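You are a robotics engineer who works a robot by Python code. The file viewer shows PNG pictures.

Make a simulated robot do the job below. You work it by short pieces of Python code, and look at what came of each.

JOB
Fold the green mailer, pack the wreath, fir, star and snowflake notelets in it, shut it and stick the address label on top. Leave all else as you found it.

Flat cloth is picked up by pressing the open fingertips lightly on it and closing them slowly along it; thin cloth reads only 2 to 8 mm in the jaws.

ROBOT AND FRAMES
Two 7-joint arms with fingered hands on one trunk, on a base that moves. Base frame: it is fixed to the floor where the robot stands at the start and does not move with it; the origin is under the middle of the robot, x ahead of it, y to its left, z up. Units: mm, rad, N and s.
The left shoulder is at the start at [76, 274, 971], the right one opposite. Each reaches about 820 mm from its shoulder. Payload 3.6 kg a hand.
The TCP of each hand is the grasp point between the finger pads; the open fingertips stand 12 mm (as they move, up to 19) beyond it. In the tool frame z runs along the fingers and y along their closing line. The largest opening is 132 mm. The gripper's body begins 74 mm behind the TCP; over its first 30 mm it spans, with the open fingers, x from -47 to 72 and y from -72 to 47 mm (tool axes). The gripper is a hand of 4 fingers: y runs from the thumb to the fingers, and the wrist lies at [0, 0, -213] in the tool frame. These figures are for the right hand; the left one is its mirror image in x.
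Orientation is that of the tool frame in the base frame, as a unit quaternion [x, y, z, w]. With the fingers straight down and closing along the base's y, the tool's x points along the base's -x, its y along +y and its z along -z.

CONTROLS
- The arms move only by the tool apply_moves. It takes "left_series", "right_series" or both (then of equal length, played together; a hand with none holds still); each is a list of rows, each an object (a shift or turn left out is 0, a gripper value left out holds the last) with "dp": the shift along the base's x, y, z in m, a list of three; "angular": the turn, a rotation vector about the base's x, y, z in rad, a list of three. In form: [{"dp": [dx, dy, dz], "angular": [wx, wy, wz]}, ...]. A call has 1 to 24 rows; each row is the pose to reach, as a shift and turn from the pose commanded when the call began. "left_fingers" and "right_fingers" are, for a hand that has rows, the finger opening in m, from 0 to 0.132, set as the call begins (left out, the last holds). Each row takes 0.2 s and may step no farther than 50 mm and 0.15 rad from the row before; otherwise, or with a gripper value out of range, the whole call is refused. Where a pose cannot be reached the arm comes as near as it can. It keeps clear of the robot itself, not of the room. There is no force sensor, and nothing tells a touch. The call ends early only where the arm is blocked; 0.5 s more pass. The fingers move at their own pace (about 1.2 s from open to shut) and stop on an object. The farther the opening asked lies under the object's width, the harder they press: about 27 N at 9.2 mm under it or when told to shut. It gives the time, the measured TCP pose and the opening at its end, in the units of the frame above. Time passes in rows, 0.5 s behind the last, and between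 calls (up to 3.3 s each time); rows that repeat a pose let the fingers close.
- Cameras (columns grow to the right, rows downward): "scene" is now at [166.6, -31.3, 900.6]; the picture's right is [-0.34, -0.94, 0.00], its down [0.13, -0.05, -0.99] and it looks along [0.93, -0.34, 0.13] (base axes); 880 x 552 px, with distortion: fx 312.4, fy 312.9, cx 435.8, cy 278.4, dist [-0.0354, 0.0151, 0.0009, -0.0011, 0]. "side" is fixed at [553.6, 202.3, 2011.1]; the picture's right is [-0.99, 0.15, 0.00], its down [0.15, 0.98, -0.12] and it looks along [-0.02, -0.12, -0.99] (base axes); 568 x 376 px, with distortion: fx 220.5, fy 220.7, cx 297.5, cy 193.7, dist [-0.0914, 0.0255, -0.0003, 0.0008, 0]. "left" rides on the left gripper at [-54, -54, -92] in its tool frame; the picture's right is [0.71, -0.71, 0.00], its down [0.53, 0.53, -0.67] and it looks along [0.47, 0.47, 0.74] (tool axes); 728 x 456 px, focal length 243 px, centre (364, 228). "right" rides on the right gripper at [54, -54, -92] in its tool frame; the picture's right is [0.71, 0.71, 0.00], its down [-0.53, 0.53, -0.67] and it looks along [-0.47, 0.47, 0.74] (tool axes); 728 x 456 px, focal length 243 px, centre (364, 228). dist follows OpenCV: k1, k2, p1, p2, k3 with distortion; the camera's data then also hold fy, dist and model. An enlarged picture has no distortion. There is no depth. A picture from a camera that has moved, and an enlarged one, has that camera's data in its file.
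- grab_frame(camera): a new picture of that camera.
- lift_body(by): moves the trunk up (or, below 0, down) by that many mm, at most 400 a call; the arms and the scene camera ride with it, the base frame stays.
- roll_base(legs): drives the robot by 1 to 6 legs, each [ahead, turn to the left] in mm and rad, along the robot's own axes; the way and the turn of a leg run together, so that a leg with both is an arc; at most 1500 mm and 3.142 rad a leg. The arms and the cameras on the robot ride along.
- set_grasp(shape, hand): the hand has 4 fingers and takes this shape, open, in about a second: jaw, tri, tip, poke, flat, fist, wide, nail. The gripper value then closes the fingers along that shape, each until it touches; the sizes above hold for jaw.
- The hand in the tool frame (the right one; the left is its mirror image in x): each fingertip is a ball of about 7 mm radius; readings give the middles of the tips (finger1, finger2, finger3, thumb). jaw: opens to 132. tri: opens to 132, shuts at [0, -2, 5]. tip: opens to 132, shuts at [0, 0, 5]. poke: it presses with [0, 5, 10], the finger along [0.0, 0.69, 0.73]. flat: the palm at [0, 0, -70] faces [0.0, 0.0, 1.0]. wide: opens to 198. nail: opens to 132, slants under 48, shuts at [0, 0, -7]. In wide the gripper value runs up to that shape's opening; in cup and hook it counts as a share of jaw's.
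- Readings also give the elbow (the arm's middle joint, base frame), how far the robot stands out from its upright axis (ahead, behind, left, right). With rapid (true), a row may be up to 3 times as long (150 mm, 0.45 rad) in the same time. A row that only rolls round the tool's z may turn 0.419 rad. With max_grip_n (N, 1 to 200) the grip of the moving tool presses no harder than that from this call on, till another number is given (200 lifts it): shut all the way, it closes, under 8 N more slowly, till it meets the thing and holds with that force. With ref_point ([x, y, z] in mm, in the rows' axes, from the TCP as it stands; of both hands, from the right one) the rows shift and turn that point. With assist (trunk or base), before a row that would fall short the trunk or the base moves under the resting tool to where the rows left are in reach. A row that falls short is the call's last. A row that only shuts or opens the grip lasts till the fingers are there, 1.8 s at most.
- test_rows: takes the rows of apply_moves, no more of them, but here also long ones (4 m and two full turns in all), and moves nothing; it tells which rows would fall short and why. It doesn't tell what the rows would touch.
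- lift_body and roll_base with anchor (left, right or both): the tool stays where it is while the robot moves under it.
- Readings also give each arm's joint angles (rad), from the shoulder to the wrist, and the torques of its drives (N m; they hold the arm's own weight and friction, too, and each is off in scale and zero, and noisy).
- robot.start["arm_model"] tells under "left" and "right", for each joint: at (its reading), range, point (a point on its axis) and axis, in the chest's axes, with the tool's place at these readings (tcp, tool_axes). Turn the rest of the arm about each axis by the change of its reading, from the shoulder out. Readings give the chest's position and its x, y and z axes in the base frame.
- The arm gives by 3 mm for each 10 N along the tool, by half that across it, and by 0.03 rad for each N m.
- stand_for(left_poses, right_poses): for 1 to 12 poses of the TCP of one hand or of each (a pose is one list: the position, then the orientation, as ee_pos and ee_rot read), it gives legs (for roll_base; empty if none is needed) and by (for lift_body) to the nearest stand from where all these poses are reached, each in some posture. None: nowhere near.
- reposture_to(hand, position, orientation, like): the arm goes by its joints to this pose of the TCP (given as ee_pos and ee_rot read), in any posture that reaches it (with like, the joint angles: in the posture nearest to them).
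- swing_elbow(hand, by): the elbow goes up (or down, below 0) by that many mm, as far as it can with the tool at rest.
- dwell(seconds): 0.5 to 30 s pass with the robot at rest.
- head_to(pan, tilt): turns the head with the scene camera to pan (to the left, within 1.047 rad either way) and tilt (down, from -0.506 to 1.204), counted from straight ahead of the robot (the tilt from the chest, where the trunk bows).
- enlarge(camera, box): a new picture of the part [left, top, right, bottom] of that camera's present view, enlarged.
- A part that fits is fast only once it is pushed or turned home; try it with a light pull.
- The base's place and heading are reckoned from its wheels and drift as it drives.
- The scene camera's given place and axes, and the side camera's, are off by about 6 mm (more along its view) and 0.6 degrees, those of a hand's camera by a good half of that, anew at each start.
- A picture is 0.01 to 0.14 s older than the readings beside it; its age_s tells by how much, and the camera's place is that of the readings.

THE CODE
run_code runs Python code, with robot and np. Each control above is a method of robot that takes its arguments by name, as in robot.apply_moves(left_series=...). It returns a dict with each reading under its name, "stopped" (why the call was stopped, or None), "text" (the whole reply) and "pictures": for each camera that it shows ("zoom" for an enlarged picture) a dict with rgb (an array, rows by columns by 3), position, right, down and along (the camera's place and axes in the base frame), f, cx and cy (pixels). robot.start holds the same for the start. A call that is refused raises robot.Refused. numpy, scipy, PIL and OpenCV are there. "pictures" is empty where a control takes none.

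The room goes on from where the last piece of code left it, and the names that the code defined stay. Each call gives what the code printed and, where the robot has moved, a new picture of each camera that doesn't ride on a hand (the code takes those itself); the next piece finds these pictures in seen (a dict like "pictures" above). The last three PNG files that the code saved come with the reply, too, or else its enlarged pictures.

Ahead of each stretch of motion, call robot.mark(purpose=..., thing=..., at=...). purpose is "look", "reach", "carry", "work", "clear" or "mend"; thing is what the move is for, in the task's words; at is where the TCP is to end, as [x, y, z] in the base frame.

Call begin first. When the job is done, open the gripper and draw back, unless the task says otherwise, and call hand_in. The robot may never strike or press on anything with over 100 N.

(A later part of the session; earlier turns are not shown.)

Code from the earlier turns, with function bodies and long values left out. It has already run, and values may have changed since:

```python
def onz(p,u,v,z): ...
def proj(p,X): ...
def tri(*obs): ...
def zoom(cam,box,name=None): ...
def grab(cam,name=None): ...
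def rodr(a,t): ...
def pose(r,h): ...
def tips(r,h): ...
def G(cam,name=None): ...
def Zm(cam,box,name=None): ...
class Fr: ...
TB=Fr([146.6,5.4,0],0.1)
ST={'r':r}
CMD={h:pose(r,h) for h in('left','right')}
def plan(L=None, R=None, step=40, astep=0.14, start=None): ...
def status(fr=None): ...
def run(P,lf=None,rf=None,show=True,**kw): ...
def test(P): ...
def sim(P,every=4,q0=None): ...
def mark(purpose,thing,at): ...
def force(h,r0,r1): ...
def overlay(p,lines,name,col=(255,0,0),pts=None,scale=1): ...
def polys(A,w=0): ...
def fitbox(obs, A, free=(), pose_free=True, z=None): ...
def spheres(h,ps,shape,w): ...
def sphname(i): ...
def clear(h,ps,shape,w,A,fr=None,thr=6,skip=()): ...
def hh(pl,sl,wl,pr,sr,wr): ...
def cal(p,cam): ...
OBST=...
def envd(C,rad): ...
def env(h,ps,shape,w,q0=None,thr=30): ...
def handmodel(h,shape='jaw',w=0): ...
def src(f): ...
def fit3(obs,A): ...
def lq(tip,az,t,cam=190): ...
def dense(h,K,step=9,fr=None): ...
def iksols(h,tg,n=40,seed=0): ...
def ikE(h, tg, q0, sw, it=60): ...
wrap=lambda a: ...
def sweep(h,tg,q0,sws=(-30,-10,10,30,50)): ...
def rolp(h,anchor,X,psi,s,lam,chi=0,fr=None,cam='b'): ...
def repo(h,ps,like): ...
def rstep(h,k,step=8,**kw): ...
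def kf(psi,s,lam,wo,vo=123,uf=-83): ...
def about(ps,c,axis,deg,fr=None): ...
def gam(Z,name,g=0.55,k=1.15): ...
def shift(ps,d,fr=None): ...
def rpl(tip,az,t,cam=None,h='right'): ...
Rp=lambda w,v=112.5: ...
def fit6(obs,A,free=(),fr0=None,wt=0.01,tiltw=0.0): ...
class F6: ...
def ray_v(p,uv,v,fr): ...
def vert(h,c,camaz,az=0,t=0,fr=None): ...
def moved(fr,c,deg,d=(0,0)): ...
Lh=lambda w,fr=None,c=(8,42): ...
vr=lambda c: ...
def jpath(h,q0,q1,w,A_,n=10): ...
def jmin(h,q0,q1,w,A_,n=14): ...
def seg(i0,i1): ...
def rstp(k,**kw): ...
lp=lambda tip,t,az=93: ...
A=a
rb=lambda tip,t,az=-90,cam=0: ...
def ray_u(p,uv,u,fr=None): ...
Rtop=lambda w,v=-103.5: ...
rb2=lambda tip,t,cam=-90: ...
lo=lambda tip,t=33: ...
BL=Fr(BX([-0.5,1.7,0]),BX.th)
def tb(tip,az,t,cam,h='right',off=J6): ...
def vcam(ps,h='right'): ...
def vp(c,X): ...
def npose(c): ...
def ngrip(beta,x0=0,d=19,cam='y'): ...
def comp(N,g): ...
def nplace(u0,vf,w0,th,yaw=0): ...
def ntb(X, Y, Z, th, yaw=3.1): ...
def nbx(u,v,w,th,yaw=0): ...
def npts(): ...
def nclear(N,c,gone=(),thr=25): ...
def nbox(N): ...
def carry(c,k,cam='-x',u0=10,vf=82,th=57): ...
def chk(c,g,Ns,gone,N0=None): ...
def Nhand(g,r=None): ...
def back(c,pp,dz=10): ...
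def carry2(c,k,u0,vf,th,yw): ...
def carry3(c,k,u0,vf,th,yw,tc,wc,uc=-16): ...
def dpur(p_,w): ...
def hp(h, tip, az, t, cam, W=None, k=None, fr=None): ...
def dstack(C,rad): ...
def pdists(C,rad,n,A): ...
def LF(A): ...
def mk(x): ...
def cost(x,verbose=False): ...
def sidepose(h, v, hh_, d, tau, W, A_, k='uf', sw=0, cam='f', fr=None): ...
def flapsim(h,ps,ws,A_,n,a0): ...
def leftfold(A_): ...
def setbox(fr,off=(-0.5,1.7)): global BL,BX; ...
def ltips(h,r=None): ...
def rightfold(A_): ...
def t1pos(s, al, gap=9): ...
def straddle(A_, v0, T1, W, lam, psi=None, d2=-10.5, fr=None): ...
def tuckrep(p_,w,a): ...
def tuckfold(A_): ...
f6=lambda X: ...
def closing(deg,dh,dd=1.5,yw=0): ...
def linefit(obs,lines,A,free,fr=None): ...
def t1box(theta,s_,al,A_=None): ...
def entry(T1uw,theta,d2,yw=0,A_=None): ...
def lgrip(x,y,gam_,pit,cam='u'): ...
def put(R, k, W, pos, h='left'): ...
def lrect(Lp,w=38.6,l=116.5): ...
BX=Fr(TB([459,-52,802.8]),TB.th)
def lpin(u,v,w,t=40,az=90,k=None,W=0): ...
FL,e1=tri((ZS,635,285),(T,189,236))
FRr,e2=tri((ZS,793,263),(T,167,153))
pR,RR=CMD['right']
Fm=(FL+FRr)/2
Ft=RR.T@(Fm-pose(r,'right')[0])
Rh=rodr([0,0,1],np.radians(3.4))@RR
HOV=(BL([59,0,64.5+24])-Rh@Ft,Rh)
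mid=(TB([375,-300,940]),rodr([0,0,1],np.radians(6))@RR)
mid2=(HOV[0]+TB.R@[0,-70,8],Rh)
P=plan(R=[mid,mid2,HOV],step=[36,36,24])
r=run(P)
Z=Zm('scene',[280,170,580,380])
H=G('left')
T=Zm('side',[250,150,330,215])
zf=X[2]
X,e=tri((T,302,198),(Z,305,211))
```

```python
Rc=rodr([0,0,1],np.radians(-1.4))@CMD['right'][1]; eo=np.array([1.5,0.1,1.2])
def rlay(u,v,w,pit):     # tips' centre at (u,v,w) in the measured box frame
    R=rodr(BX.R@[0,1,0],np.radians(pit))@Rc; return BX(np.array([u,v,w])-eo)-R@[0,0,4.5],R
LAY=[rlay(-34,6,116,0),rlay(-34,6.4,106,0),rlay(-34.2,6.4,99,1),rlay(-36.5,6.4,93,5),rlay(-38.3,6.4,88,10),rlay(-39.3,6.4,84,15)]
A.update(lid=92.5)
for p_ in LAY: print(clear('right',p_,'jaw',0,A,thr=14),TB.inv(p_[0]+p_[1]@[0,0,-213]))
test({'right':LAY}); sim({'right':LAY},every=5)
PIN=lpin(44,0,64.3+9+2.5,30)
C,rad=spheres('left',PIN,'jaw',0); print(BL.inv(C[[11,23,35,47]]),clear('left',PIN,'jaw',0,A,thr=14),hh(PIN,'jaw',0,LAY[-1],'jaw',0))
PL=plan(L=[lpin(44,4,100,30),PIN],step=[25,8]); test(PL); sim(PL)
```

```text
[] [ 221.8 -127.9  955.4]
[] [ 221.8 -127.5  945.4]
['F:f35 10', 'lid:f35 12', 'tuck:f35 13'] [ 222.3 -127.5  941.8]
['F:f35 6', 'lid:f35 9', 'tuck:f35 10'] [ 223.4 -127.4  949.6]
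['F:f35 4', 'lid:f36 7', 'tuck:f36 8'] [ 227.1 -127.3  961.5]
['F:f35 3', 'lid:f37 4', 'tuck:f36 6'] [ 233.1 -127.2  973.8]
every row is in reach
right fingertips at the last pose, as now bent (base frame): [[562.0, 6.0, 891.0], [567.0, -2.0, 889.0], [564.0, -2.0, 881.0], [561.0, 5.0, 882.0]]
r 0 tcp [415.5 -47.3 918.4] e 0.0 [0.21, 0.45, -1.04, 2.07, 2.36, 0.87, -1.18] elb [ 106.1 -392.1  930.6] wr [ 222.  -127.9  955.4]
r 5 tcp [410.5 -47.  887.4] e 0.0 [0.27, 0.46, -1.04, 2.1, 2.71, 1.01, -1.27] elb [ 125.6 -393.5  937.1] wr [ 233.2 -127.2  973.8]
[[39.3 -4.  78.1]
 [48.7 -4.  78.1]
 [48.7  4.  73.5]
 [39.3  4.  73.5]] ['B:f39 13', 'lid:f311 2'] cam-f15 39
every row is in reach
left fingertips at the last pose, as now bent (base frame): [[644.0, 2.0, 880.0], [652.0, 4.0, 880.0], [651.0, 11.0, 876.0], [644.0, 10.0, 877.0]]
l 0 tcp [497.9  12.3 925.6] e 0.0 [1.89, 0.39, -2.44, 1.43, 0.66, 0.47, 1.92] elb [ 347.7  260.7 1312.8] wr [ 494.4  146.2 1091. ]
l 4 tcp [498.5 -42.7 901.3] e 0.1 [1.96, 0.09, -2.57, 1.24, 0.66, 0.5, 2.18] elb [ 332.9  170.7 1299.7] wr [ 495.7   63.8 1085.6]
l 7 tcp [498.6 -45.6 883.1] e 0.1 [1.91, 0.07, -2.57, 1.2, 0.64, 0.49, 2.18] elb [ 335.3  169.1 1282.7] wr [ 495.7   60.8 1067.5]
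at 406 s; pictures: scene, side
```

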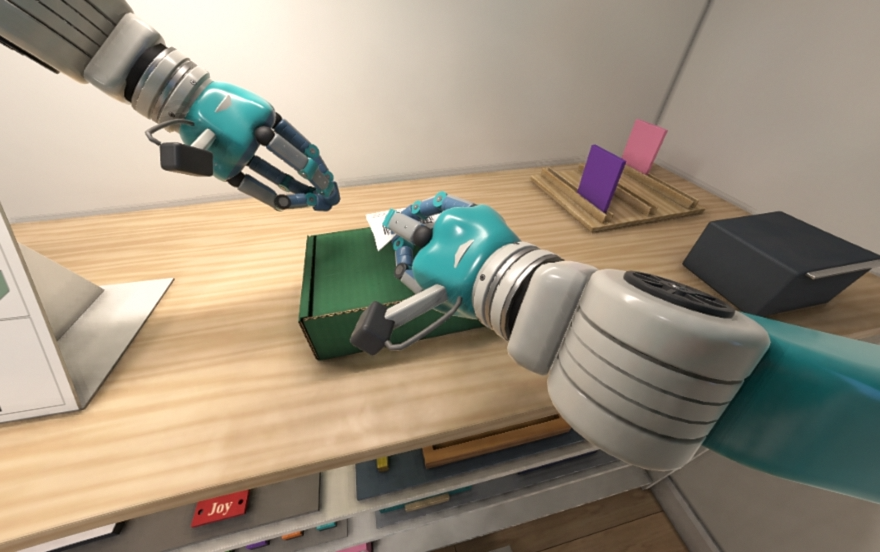

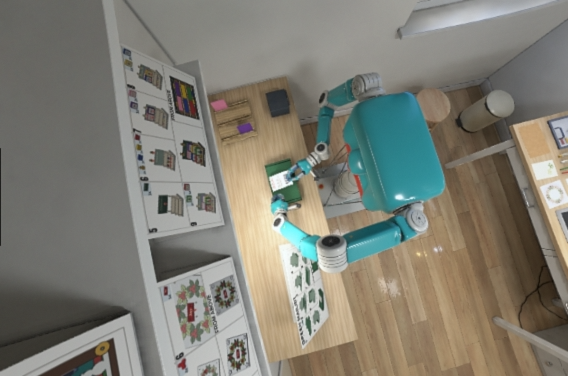

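```python
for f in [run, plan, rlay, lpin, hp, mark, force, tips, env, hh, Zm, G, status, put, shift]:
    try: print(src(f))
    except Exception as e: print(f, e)
print(status())
print(len(LAY))
```

```text
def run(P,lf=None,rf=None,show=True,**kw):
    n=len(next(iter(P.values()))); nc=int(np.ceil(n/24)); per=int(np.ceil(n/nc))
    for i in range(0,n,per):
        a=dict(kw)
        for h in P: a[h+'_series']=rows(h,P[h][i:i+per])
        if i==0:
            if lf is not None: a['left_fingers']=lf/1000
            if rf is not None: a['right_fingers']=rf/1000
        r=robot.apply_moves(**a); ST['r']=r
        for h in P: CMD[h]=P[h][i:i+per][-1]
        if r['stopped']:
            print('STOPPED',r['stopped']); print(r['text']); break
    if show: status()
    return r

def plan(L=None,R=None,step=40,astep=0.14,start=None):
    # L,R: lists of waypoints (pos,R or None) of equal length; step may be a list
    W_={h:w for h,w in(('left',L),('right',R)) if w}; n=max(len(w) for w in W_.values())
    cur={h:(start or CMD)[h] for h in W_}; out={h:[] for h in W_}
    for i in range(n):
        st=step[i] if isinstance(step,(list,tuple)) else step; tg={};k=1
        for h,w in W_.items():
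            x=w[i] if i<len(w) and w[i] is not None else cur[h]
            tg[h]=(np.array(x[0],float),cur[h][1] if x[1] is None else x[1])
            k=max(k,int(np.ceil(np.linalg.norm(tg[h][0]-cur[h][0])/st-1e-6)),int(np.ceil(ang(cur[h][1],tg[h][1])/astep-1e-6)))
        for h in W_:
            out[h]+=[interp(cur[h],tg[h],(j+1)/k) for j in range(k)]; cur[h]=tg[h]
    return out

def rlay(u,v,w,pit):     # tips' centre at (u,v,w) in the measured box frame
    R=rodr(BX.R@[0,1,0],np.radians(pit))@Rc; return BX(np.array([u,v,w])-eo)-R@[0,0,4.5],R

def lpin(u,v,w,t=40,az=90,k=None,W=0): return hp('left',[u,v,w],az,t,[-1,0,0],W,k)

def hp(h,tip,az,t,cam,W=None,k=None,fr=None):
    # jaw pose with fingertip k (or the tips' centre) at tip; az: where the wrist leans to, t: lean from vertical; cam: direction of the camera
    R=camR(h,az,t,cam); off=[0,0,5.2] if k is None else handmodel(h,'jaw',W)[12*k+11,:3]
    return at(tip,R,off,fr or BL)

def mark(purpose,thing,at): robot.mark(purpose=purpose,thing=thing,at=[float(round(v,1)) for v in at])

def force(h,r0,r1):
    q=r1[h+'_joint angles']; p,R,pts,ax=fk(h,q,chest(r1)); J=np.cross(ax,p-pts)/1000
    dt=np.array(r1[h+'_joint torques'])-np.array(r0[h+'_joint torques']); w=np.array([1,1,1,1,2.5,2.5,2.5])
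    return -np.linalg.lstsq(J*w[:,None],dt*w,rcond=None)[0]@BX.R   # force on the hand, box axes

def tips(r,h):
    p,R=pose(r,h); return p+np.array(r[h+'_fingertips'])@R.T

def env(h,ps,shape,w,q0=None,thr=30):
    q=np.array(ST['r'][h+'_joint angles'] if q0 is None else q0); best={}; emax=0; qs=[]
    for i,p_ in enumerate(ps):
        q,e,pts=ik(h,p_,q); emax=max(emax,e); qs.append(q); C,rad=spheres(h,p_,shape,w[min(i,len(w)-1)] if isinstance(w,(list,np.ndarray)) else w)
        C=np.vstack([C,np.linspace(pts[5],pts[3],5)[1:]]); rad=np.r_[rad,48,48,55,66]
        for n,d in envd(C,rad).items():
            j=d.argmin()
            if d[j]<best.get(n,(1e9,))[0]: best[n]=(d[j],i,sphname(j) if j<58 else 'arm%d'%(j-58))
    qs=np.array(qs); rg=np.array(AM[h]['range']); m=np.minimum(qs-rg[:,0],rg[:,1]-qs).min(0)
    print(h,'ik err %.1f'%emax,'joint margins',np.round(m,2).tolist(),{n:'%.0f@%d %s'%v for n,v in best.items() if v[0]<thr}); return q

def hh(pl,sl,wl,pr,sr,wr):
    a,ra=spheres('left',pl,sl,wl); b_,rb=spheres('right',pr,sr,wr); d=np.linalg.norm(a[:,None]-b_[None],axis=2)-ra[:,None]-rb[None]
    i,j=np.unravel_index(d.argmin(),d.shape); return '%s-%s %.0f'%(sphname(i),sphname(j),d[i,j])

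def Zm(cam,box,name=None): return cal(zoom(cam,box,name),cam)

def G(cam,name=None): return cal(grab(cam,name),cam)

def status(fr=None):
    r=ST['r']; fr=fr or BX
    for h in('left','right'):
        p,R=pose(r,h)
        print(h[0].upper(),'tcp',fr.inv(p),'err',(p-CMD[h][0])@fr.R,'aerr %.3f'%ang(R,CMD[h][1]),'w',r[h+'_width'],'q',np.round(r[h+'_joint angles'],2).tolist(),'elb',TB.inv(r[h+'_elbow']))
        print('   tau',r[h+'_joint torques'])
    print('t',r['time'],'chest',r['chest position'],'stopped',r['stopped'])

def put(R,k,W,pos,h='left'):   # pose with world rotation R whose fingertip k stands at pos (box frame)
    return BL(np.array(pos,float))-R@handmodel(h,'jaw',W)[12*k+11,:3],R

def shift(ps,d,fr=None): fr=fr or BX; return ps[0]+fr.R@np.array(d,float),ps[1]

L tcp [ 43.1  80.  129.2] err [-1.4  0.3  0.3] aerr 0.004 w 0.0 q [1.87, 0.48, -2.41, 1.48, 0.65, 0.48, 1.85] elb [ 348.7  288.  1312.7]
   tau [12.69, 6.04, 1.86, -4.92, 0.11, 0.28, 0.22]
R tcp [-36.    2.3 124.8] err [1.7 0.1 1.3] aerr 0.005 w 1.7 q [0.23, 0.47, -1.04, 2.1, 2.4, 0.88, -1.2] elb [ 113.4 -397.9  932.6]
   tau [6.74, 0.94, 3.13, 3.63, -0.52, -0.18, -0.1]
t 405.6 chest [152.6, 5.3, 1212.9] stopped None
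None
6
at 406 s; pictures: none, as the robot has not moved
```

```python
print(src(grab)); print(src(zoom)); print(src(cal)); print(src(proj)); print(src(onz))
cl=G('left','a.png'); cr=G('right','b.png'); cs=Zm('side',[250,150,330,215],'c.png')
for p_ in LAY: print(np.round(BX.inv(p_[0]+p_[1]@[0,0,4.5]),1))
print(eo)
```

```text
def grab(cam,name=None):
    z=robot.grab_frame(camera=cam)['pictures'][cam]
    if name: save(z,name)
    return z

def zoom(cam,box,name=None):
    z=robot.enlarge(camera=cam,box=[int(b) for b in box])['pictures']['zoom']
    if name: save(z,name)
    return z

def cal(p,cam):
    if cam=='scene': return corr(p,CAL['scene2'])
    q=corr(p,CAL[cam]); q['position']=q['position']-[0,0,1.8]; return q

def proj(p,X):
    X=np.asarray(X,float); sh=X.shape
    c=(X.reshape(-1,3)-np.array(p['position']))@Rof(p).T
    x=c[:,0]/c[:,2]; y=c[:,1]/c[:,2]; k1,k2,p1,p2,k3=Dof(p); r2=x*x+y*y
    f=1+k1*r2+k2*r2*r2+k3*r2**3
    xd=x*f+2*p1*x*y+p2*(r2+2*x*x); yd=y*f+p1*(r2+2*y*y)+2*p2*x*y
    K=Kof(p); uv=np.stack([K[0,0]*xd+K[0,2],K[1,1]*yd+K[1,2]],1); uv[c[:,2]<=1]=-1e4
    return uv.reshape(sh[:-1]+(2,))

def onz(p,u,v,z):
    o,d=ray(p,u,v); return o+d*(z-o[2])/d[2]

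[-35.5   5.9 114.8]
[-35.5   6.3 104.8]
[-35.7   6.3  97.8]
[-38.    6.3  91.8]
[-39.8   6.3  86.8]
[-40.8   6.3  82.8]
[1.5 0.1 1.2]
at 406 s; pictures: a.png, b.png, c.png
```

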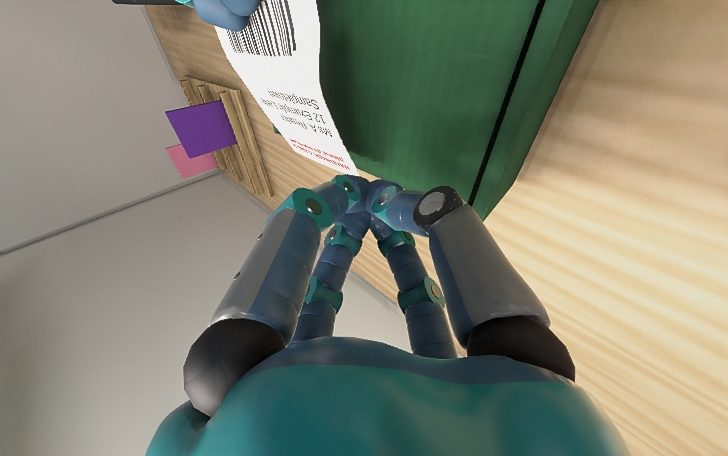

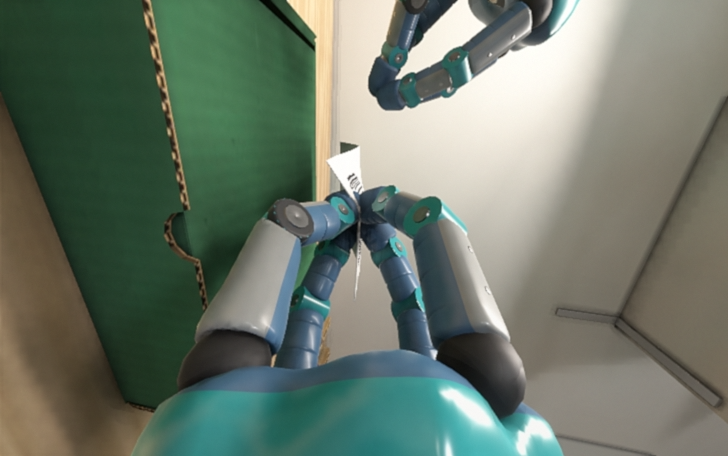

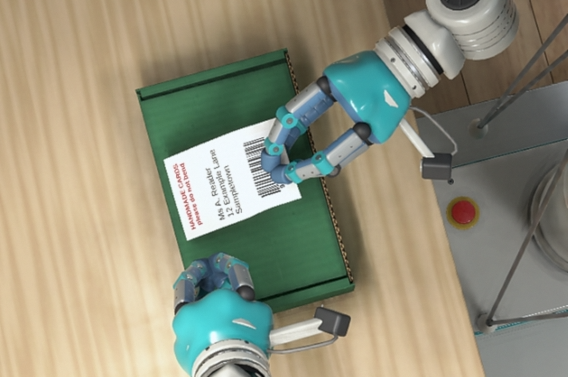

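```python
r0=ST['r']
mark('carry','address label',LAY[-1][0])
r1=run({'right':LAY})
print('F',np.round(force('right',r0,r1),1))
print(np.round(BX.inv(tips(r1,'right')),1))
cl=G('left','a.png'); cr=G('right','b.png'); cs=Zm('side',[250,150,330,215],'c.png')
```

```text
L tcp [ 43.1  80.1 129.2] err [-1.4  0.4  0.3] aerr 0.004 w 0.0 q [1.87, 0.48, -2.41, 1.48, 0.65, 0.48, 1.85] elb [ 348.7  288.  1312.7]
   tau [12.9, 6.17, 2.06, -4.87, 0.1, 0.3, 0.24]
R tcp [-43.1   5.7  85.4] err [1.5 1.  0.8] aerr 0.006 w 1.8 q [0.28, 0.46, -1.04, 2.1, 2.71, 1.02, -1.27] elb [ 129.1 -394.3  938.3]
   tau [7.27, 0.63, 2.81, 3.62, -0.69, -0.18, -0.06]
t 407.3 chest [152.6, 5.4, 1212.9] stopped None
F [-0.6 -0.5 -0.2]
[[-40.6  11.9  88.6]
 [-36.2   3.6  87.3]
 [-39.3   3.6  79.1]
 [-41.9  11.6  79.6]]
at 407 s; pictures: scene, side, a.png, b.png, c.png
```

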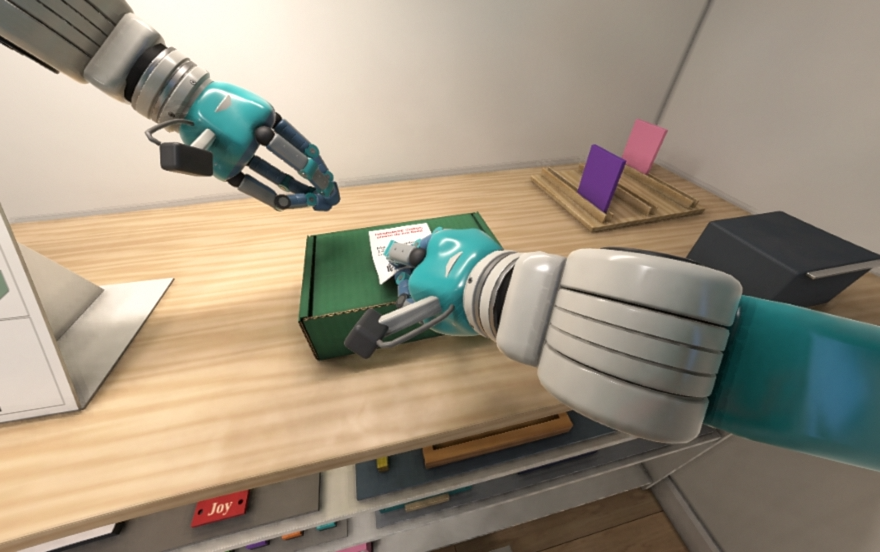

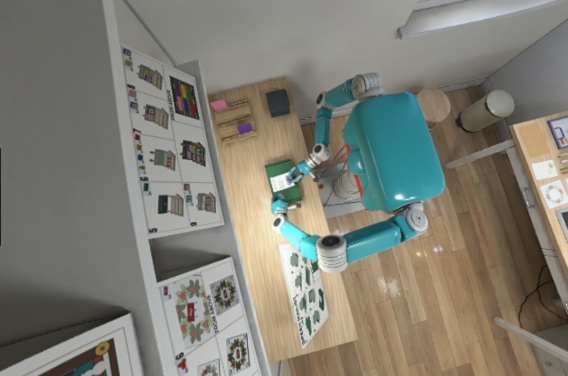

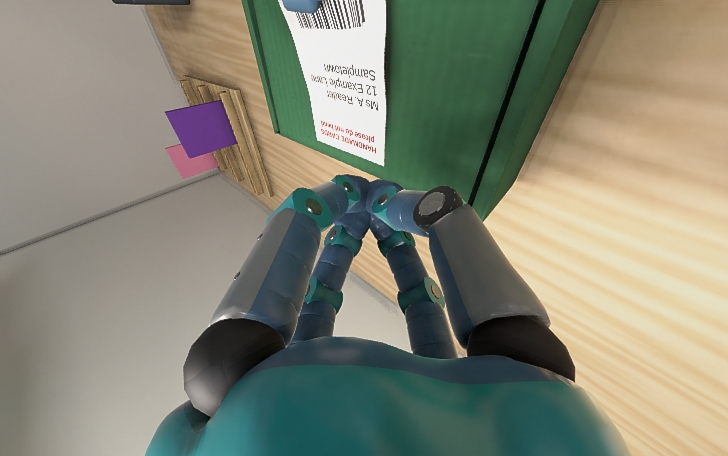

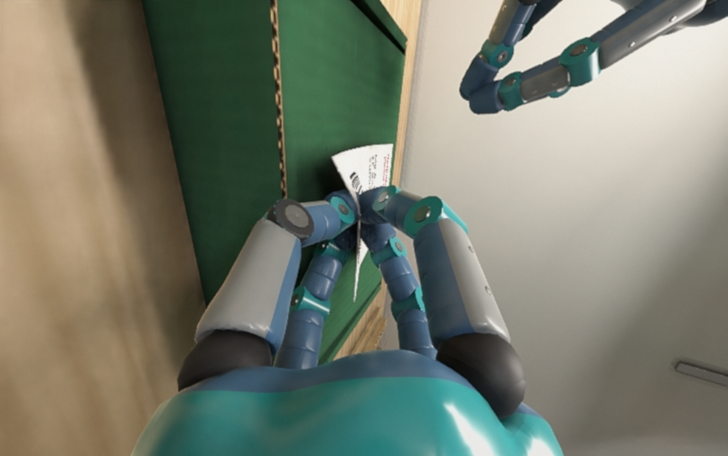

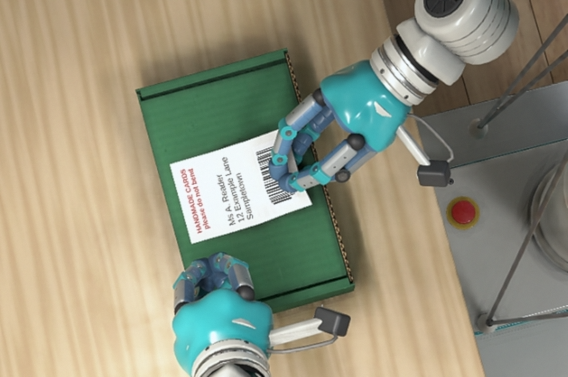

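```python
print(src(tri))
zt=BX([0,0,64.5])[2]
for nm,(u,v) in dict(farR=(170.5,163.5),farL=(191.5,243),nearL=(311.5,205.5),lid_backR=(137,90.5)).items():
    print(nm,np.round(BX.inv(onz(cs,u,v,zt)),1))
for nm,(u,v) in dict(farL=(384.5,166),farR=(317,141)).items():
    print('left cam',nm,np.round(BX.inv(onz(cl,u,v,zt)),1))
PL=plan(L=[lpin(44,4,100,30),shift(lpin(44,0,75.8,30),[0,0,-3.5])],step=[25,8])
print(len(PL['left']))
env('left',PL['left'],'jaw',0)
print(hh(PL['left'][-1],'jaw',0,CMD['right'],'jaw',0))
C,rad=spheres('left',PL['left'][-1],'jaw',0)
B=BX.inv(C); lo=B[:,2]-rad
for j in np.argsort(lo)[:6]: print(sphname(j),np.round(B[j],1),round(rad[j],1),round(lo[j],1))
```

```text
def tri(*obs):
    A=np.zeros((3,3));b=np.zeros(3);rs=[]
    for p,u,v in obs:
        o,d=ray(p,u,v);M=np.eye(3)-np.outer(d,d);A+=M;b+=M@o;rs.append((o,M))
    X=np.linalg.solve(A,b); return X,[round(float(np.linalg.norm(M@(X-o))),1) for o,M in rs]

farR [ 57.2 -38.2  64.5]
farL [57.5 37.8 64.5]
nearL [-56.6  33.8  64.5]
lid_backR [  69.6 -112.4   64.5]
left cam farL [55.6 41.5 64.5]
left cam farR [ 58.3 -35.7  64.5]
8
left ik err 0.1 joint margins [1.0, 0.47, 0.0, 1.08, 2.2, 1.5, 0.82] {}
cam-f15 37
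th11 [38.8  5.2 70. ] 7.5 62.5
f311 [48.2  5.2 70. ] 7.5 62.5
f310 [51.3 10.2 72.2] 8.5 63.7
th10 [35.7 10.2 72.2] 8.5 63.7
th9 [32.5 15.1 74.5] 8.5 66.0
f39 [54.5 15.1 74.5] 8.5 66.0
at 407 s; pictures: none, as the robot has not moved
```

```python
PL=plan(L=[lpin(42,4,100,30),shift(lpin(42,0,75.8,30),[0,0,-4])],step=[25,8])
print(test(PL) if False else '')
r0=ST['r']
mark('work','address label',PL['left'][-1][0])
r1=run(PL)
print('F',np.round(force('left',r0,r1),1))
print(np.round(BX.inv(tips(r1,'left')),1))
cl=G('left','a.png'); cr=G('right','b.png'); cs=Zm('side',[250,150,330,215],'c.png')
```

```text
L tcp [41.5  3.8 79.3] err [ 0. -0.  3.] aerr 0.006 w 0.0 q [1.86, 0.14, -2.44, 1.2, 0.37, 0.44, 2.34] elb [ 341.7  188.1 1277. ]
   tau [10.12, 6.39, -0.24, -4.41, -0.23, -0.38, 0.2]
R tcp [-43.3   5.9  85.4] err [1.3 1.2 0.8] aerr 0.007 w 1.8 q [0.28, 0.46, -1.04, 2.09, 2.7, 1.01, -1.26] elb [ 128.8 -395.2  938.9]
   tau [7.17, -0.02, 2.46, 3.91, -0.55, -0.23, -0.1]
t 409.4 chest [151.7, 3.8, 1214.6] stopped None
F [-3.  -1.2  7.1]
[[37.3 -2.5 76. ]
 [45.  -2.2 75.6]
 [45.1  3.5 72.6]
 [38.6  4.3 72.5]]
at 409 s; pictures: scene, side, a.png, b.png, c.png
```

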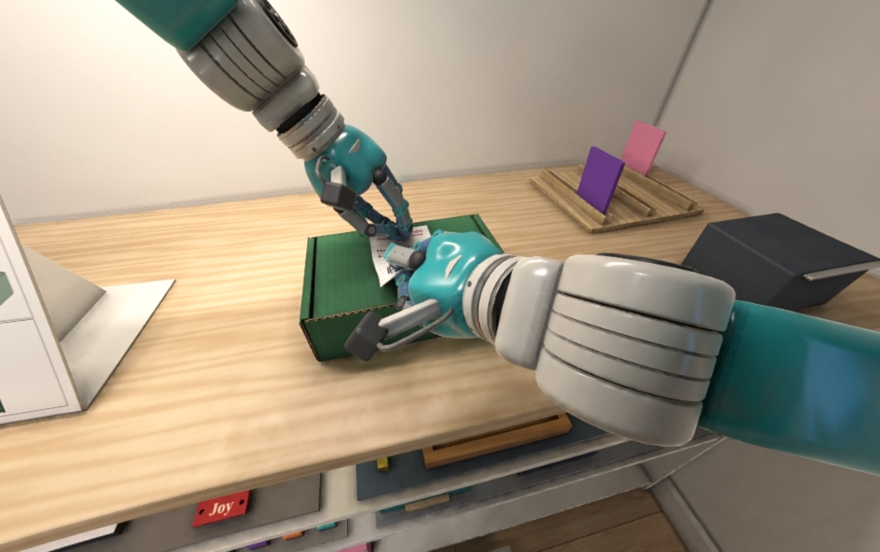

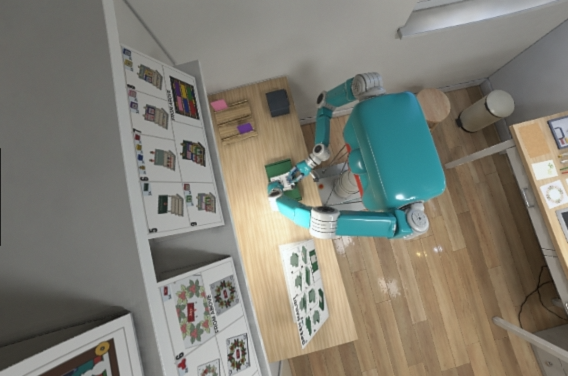

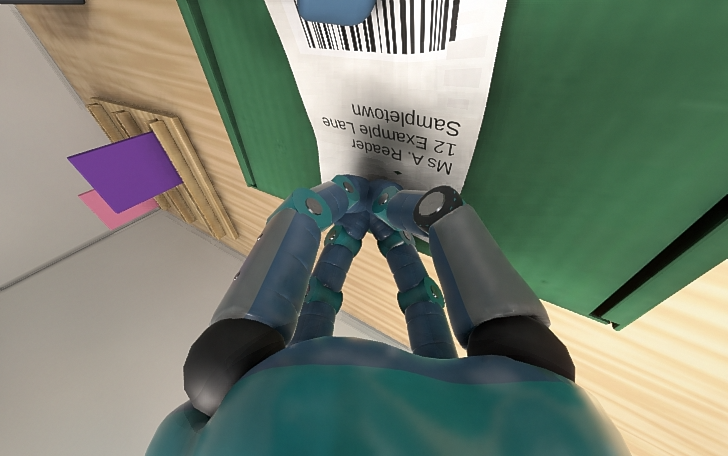

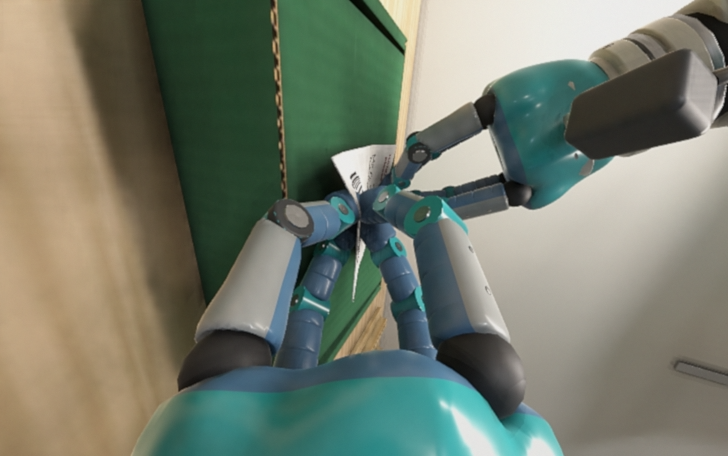

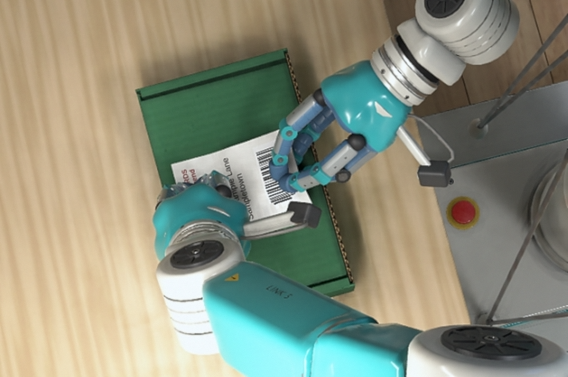

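```python
pR,RR=CMD['right']
print('tool z in box',np.round(RR[:,2]@BX.R,2),'x',np.round(RR[:,0]@BX.R,2),'y',np.round(RR[:,1]@BX.R,2))
def boxclr(h,ps,W,top=lambda u:62+ (u+69)/138*2.5):
    C,rad=spheres(h,ps,'jaw',W); B=BX.inv(C)
    dx=np.maximum(np.abs(B[:,0])-70,0); dy=np.maximum(np.abs(B[:,1])-114,0); dz=B[:,2]-top(B[:,0])
    d=np.where(dz>0,np.sqrt(dx**2+dy**2+dz**2),np.hypot(dx,dy))-rad
    j=d.argmin(); return round(d[j],1),sphname(j),np.round(B[j],0)
for W in (0,8,14,20,30):
    for up in (0,4,8):
        print(W,up,boxclr('right',shift(CMD['right'],[0,0,up]),W))
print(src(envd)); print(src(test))
```

```text
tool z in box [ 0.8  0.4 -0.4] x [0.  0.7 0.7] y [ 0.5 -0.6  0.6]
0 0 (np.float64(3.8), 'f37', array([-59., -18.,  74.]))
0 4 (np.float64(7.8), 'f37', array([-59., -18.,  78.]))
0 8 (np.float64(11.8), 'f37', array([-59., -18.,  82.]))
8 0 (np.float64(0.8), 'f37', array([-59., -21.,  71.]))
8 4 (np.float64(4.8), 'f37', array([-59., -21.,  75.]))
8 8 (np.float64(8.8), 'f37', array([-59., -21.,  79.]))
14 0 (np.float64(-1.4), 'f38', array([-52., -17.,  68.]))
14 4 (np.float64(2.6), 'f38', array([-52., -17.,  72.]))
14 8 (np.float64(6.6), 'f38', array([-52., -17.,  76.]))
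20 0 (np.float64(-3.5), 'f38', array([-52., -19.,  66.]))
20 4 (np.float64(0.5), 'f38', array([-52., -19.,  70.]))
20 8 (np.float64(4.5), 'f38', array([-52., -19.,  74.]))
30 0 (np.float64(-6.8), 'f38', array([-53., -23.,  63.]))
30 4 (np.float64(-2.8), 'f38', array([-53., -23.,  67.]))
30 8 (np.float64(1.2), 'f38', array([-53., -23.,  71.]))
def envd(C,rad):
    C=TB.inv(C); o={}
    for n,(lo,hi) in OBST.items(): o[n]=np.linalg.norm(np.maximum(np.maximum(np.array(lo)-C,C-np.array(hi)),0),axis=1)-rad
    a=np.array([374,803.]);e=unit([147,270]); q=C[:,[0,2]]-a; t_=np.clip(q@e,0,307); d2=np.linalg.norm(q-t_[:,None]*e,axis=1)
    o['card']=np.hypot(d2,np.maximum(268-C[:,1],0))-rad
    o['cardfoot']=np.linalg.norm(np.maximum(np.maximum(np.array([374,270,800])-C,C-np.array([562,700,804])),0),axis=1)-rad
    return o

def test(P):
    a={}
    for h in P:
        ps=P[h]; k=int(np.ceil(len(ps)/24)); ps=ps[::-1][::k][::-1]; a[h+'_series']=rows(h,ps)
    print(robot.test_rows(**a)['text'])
at 409 s; pictures: none, as the robot has not moved
```

```python
c0=CMD['right']
Rz_=c0[1]
WP=[shift(c0,[-3,-1.5,4]),shift(c0,[-15,-7,6]),shift(c0,[-34,-16,9]),shift(c0,[-50,-45,25]),shift(c0,[-55,-150,70])]
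PR=plan(R=WP,step=[30,30,30,40,45])
print(len(PR['right']))
for p_ in PR['right']: print(np.round(BX.inv(p_[0])),boxclr('right',p_,10),hh(CMD['left'],'jaw',0,p_,'jaw',10))
env('right',PR['right'],'jaw',10,thr=80)
test(PR)
print(OBST)
```

```text
7
[-48.   3.  89.] (np.float64(4.1), 'f38', array([-55., -17.,  74.])) cam-f15 31
[-60.  -2.  91.] (np.float64(6.3), 'f38', array([-67., -23.,  76.])) cam-f16 41
[-79. -11.  94.] (np.float64(13.2), 'f310', array([-79., -22.,  82.])) cam-f17 55
[-95. -40. 110.] (np.float64(35.3), 'f310', array([-95., -51.,  98.])) cam-f18 77
[-96. -75. 125.] (np.float64(49.1), 'f310', array([-96., -86., 113.])) cam-f19 104
[ -98. -110.  140.] (np.float64(63.8), 'f310', array([ -98., -121.,  128.])) cam-f19 135
[-100. -145.  155.] (np.float64(85.3), 'th11', array([-101., -136.,  146.])) f15-f111 165
right ik err 12.7 joint margins [1.19, 0.86, 1.5, 0.02, 0.05, 0.94, 1.73] {'wallR': '79@6 arm3', 'table': '69@0 f37'}
right hand would fall short: row 7 (row 7: joint 4, 5 at its end (1 is at the shoulder); short by 29.0 mm and 0.0 rad; the last pose is in reach with the trunk moved by 50.0 mm; with assist the robot looks for a place from which the rows are in reach)
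right fingertips at the last pose, as now bent (base frame): [[527.0, -150.0, 961.0], [531.0, -157.0, 959.0], [529.0, -158.0, 951.0], [525.0, -150.0, 952.0]]
{'notelets': ([545, -580, 800], [737, -381, 913]), 'rack': ([538, -610, 800], [745, -355, 830]), 'disp': ([322, -567, 800], [432, -447, 877]), 'label': ([288, -545, 872], [404, -465, 878]), 'wallR': ([-500, -900, 0], [900, -685, 2000]), 'wallB': ([780, -900, 0], [1000, 900, 2000]), 'table': ([277, -690, 0], [800, 850, 799.8])}
at 409 s; pictures: scene, side
```

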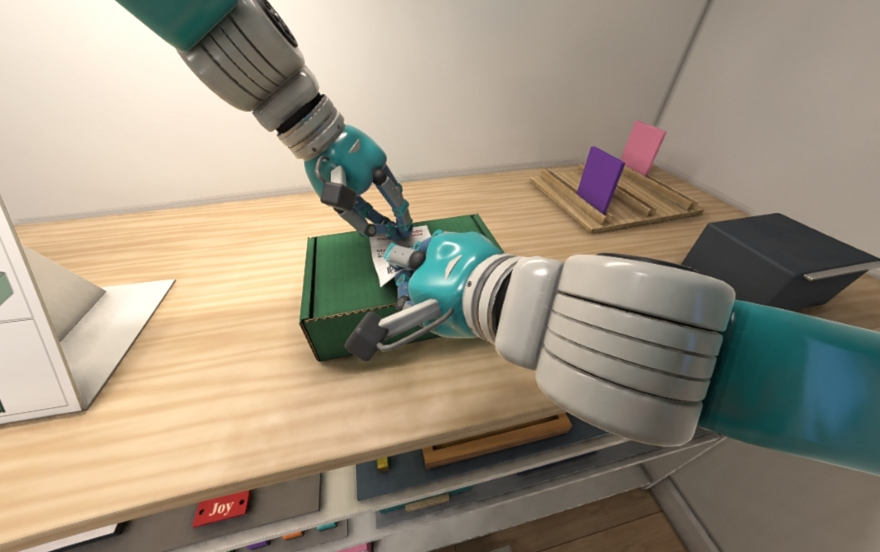

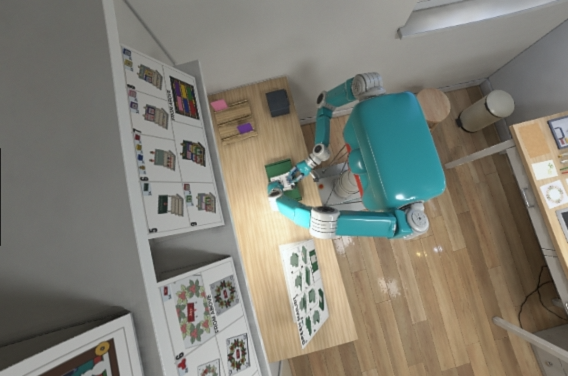

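```python
PR=plan(R=WP[:4],step=[30,30,30,40])
r0=ST['r']
mark('clear','address label',PR['right'][-1][0])
r1=run(PR,rf=11)
print('F left',np.round(force('left',r0,r1),1))
cl=G('left','a.png'); cr=G('right','b.png'); cs=Zm('side',[250,150,330,215],'c.png')
```

```text
L tcp [41.5  3.8 79.1] err [ 0.  -0.   2.8] aerr 0.006 w 0.0 q [1.87, 0.14, -2.44, 1.21, 0.37, 0.44, 2.34] elb [ 341.7  188.1 1277. ]
   tau [10.45, 6.19, 0.36, -4.58, -0.16, -0.12, 0.24]
R tcp [-94.8 -40.6 109.5] err [-0.2 -0.3 -0.1] aerr 0.006 w 9.7 q [0.16, 0.62, -1.03, 2.35, 2.69, 1.07, -1.29] elb [  88.4 -441.   948.5]
   tau [5.79, 2.48, 2.58, 3.72, -0.61, -0.2, -0.06]
t 411.4 chest [151.5, 4.3, 1212.5] stopped None
F left [ 0.9  0.4 -1.3]
at 412 s; pictures: scene, side, a.png, b.png, c.png
```

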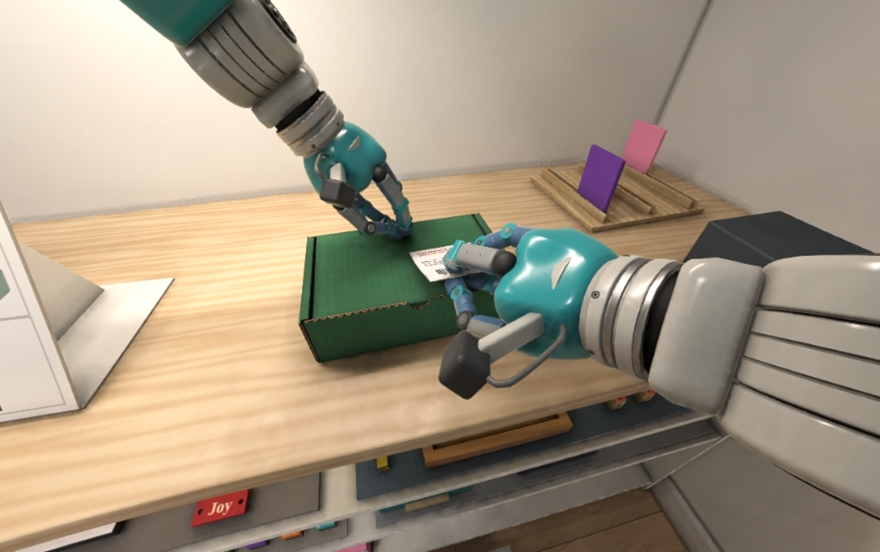

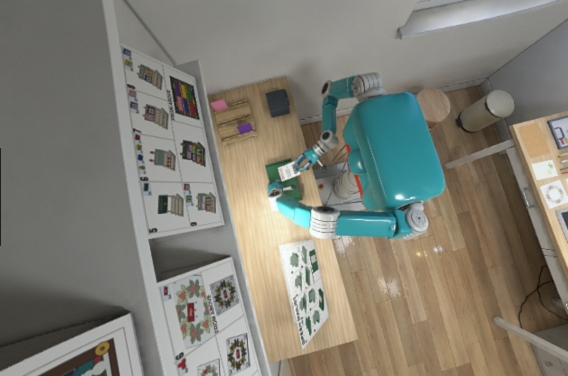

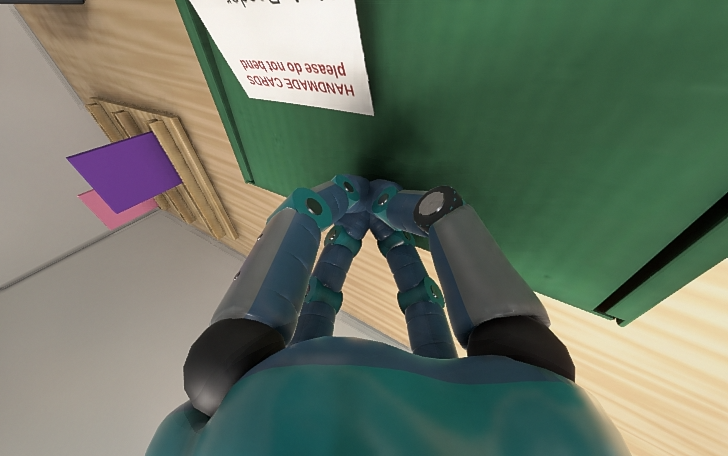

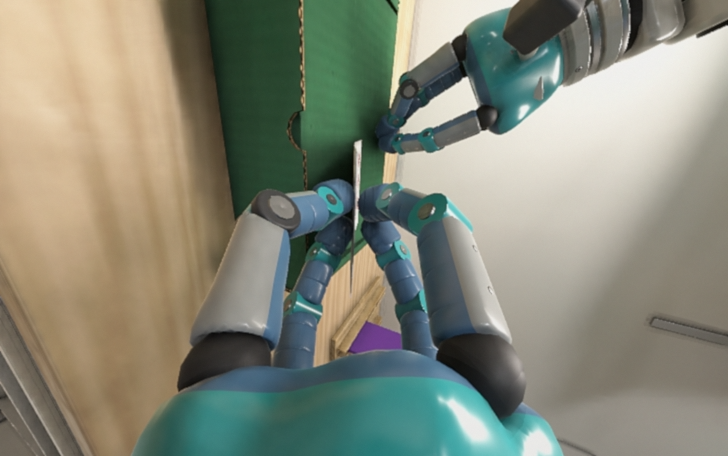

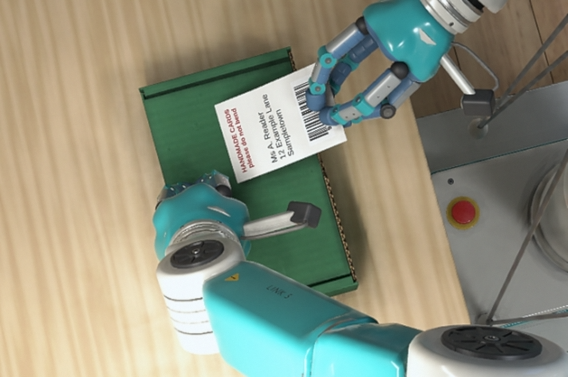

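```python
z1=Zm('right',[297,130,417,310],'a.png'); z2=Zm('scene',[390,210,540,340],'b.png'); z3=Zm('side',[275,152,315,188],'c.png')
print(np.round(np.array(r1['right_fingertips']),1)); print(np.round(np.array(r0['right_fingertips']),1))
print(np.round(BX.inv(tips(r1,'right')),1))
print(r1['text'])
```

```text
[[  8.9   0.1   2.9]
 [  0.4  10.4   5.2]
 [-11.5   0.2   6.6]
 [  0.4 -12.5   5. ]]
[[ 6.7 -0.6  3. ]
 [ 0.1  6.1  4.3]
 [-5.8 -0.3  5. ]
 [ 0.1 -6.3  5.4]]
[[-92.  -33.3 114.7]
 [-84.8 -44.8 113.7]
 [-89.6 -46.5  98.8]
 [-97.3 -30.9 100.5]]
time: 411.4
left_ee_pos: [645.3, 9.5, 881.9]
left_ee_rot: [0.868, 0.423, -0.082, 0.246]
left_width: 0.0
left_shape: jaw
left_fingertips: [[-5.6, -0.3, 6.0], [0.1, 4.8, 6.2], [4.7, 0.3, 5.9], [0.7, -4.8, 5.6]]
left_joint angles: [1.866, 0.14, -2.443, 1.211, 0.372, 0.44, 2.344]
left_joint torques: [10.45, 6.19, 0.36, -4.58, -0.16, -0.12, 0.24]
left_elbow: [467.8, 226.7, 1277.0]
right_ee_pos: [515.6, -51.6, 912.3]
right_ee_rot: [0.688, 0.478, 0.544, 0.044]
right_width: 9.7
right_shape: jaw
right_fingertips: [[8.9, 0.1, 2.9], [0.4, 10.4, 5.2], [-11.5, 0.2, 6.6], [0.4, -12.5, 5.0]]
right_joint angles: [0.159, 0.616, -1.035, 2.347, 2.69, 1.072, -1.293]
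right_joint torques: [5.79, 2.48, 2.58, 3.72, -0.61, -0.2, -0.06]
right_elbow: [278.6, -424.6, 948.5]
right joints allow a turn about the tool's z of: [4.887, -2.967]
trunk travel left (down, up): [-489.0, 186.0]
robot x, y, heading: [146.6, 5.5, 0.099]
stands out: [540.0, 252.0, 353.0, 513.0]
chest position: [151.5, 4.3, 1212.5]
chest axes: [[0.9946, 0.1027, -0.0122], [-0.1027, 0.9947, -0.0001], [0.0121, 0.0013, 0.9999]]
head pan, tilt: [-0.222, 0.721]
at 412 s; pictures: a.png, b.png, c.png
```

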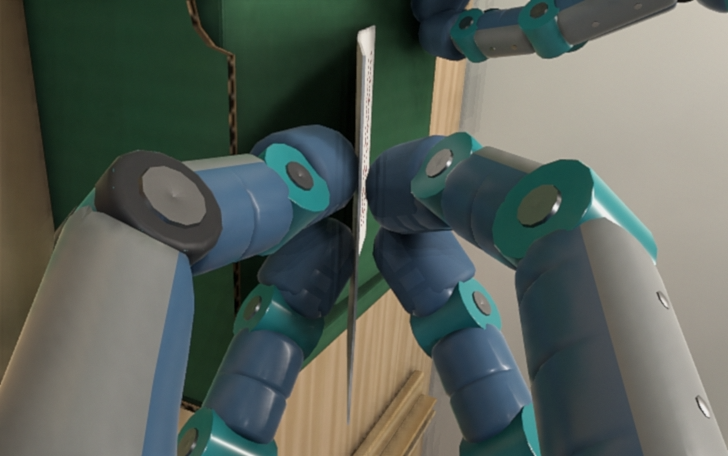

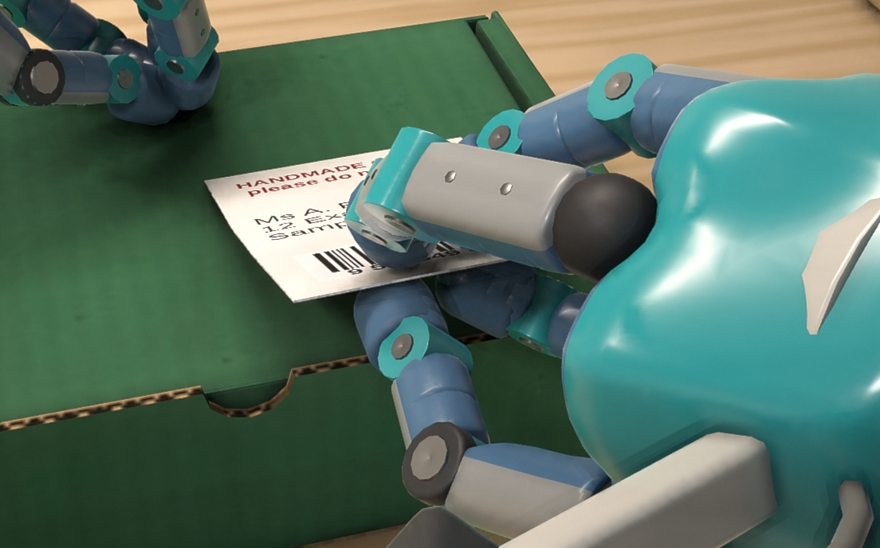

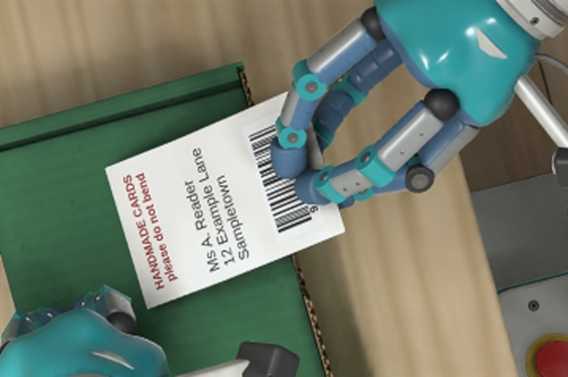

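```python
for nm,obs in dict(farL=[(z3,148,308),(cl,373,115),(z2,205,180)],farR=[(z3,106,167),(cl,249,97)],nearL=[(z3,344,233),(z2,293,301)]).items():
    X,e=tri(*obs); p,R=pose(r1,'right'); print(nm,np.round(BX.inv(X),1),e,'rel tips',np.round(BX.inv(X)-BX.inv(tips(r1,'right')).mean(0),1))
cs=Zm('side',[250,150,330,215],'c.png')
for nm,(u,v,w) in dict(backR=(139.5,89.5,64),frontR=(290,47.5,63),frontL=(358,288,63)).items():
    print(nm,np.round(BX.inv(onz(cs,u,v,BX([0,0,w])[2])),1))
print('before')
for nm,(u,v,w) in dict(backR=(136.5,91,64),frontR=(286.5,48.5,63),frontL=(354.5,289.5,63)).items():
    print(nm,np.round(BX.inv(onz(cs,u,v,BX([0,0,w])[2])),1))
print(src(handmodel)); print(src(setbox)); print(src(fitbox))
for W in (0,5,10,15,20,25,30,40): 
    m=handmodel('right','jaw',W); print(W,np.round(m[11],1),np.round(m[10],1),np.round(m[9],1))
```

```text
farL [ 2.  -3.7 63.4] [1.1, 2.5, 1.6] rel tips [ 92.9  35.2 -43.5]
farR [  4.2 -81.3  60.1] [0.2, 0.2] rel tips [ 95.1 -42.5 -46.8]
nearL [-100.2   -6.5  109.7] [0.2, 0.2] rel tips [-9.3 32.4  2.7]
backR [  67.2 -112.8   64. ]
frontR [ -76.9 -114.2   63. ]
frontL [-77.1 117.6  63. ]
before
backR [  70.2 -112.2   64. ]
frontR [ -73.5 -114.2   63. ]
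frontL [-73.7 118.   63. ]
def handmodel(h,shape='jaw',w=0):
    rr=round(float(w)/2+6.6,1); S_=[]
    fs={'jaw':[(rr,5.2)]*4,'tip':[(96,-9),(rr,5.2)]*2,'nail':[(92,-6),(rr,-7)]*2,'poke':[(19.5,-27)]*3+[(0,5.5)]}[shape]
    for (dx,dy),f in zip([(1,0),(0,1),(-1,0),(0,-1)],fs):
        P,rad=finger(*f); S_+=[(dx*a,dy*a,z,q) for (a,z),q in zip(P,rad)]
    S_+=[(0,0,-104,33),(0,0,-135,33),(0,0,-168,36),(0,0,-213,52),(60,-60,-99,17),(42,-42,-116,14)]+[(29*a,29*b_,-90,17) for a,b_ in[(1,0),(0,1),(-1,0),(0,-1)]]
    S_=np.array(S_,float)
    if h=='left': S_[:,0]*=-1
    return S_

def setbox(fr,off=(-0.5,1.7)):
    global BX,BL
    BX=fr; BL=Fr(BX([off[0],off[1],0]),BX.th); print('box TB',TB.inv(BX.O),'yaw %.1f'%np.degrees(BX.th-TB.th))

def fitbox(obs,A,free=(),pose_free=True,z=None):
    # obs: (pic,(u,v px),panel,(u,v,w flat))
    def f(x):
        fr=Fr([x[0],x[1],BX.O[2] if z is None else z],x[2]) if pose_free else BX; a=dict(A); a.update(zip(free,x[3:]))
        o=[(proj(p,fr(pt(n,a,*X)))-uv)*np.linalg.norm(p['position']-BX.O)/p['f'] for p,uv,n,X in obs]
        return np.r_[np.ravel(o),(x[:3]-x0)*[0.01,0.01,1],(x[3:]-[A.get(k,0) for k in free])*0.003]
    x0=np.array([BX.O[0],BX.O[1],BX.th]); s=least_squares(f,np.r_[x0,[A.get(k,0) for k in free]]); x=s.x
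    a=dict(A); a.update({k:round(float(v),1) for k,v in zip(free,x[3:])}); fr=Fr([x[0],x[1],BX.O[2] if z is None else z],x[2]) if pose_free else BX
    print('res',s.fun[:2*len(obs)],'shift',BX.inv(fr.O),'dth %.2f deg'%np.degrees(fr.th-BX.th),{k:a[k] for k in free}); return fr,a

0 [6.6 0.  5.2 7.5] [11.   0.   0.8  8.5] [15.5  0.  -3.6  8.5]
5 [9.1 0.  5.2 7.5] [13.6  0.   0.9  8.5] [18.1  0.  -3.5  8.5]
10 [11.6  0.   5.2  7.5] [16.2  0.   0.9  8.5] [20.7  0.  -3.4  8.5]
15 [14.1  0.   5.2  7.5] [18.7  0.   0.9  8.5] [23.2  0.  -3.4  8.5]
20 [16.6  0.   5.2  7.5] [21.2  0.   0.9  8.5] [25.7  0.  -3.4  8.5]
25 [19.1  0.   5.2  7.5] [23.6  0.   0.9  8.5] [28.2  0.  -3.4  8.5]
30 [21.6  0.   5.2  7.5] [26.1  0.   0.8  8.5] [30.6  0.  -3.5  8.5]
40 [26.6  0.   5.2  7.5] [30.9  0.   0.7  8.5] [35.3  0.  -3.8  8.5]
at 412 s; pictures: c.png
```

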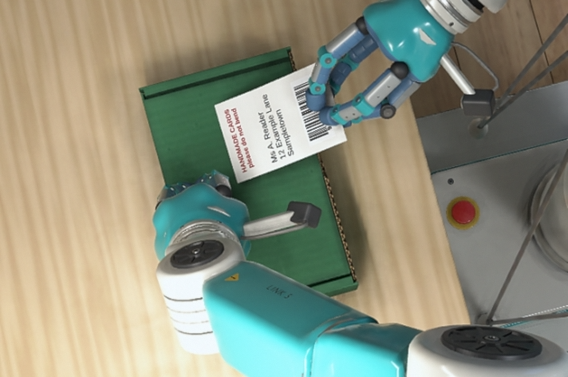

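```python
offBL=BX.inv(BL.O)[:2]; print('off',offBL)
setbox(Fr(BX([-3.3,0,0]),BX.th),tuple(offBL))
for pit in (15,18,22):
    for w in (86,90,94):
        ps=rlay(-43,4,w,pit)
        print(pit,w,[float(boxclr('right',ps,W)[0]) for W in (0,14,22,30,40)])
    env('right',[rlay(-60,-10,120,8),rlay(-43,4,90,pit),rlay(-75,-8,100,pit)],'jaw',0)
print(np.round(BX.inv(CMD['right'][0]+CMD['right'][1]@[0,0,4.5]),1))
```

```text
off [-0.5  1.2]
box TB [451.9 -50.6 802.8] yaw 1.5
15 86 [5.8, 0.6, -2.1, -4.8, -7.6]
15 90 [9.8, 4.6, 1.9, -0.8, -3.8]
15 94 [13.8, 8.6, 5.9, 3.2, 0.2]
right ik err 0.0 joint margins [1.35, 0.86, 1.51, 0.27, 0.15, 0.93, 1.7] {}
18 86 [6.6, 1.3, -1.5, -4.1, -7.1]
18 90 [10.6, 5.3, 2.5, -0.1, -3.1]
18 94 [14.6, 9.3, 6.5, 3.9, 0.9]
right ik err 0.0 joint margins [1.35, 0.86, 1.52, 0.25, 0.07, 0.88, 1.68] {}
22 86 [7.3, 2.1, -0.6, -3.2, -6.4]
22 90 [11.3, 6.1, 3.4, 0.8, -2.4]
22 94 [15.3, 10.1, 7.4, 4.8, 1.6]
right ik err 138.3 joint margins [1.35, 0.91, 1.34, 0.23, 0.01, 0.74, 1.72] {}
[-87.5 -38.7 107.8]
at 412 s; pictures: none, as the robot has not moved
```

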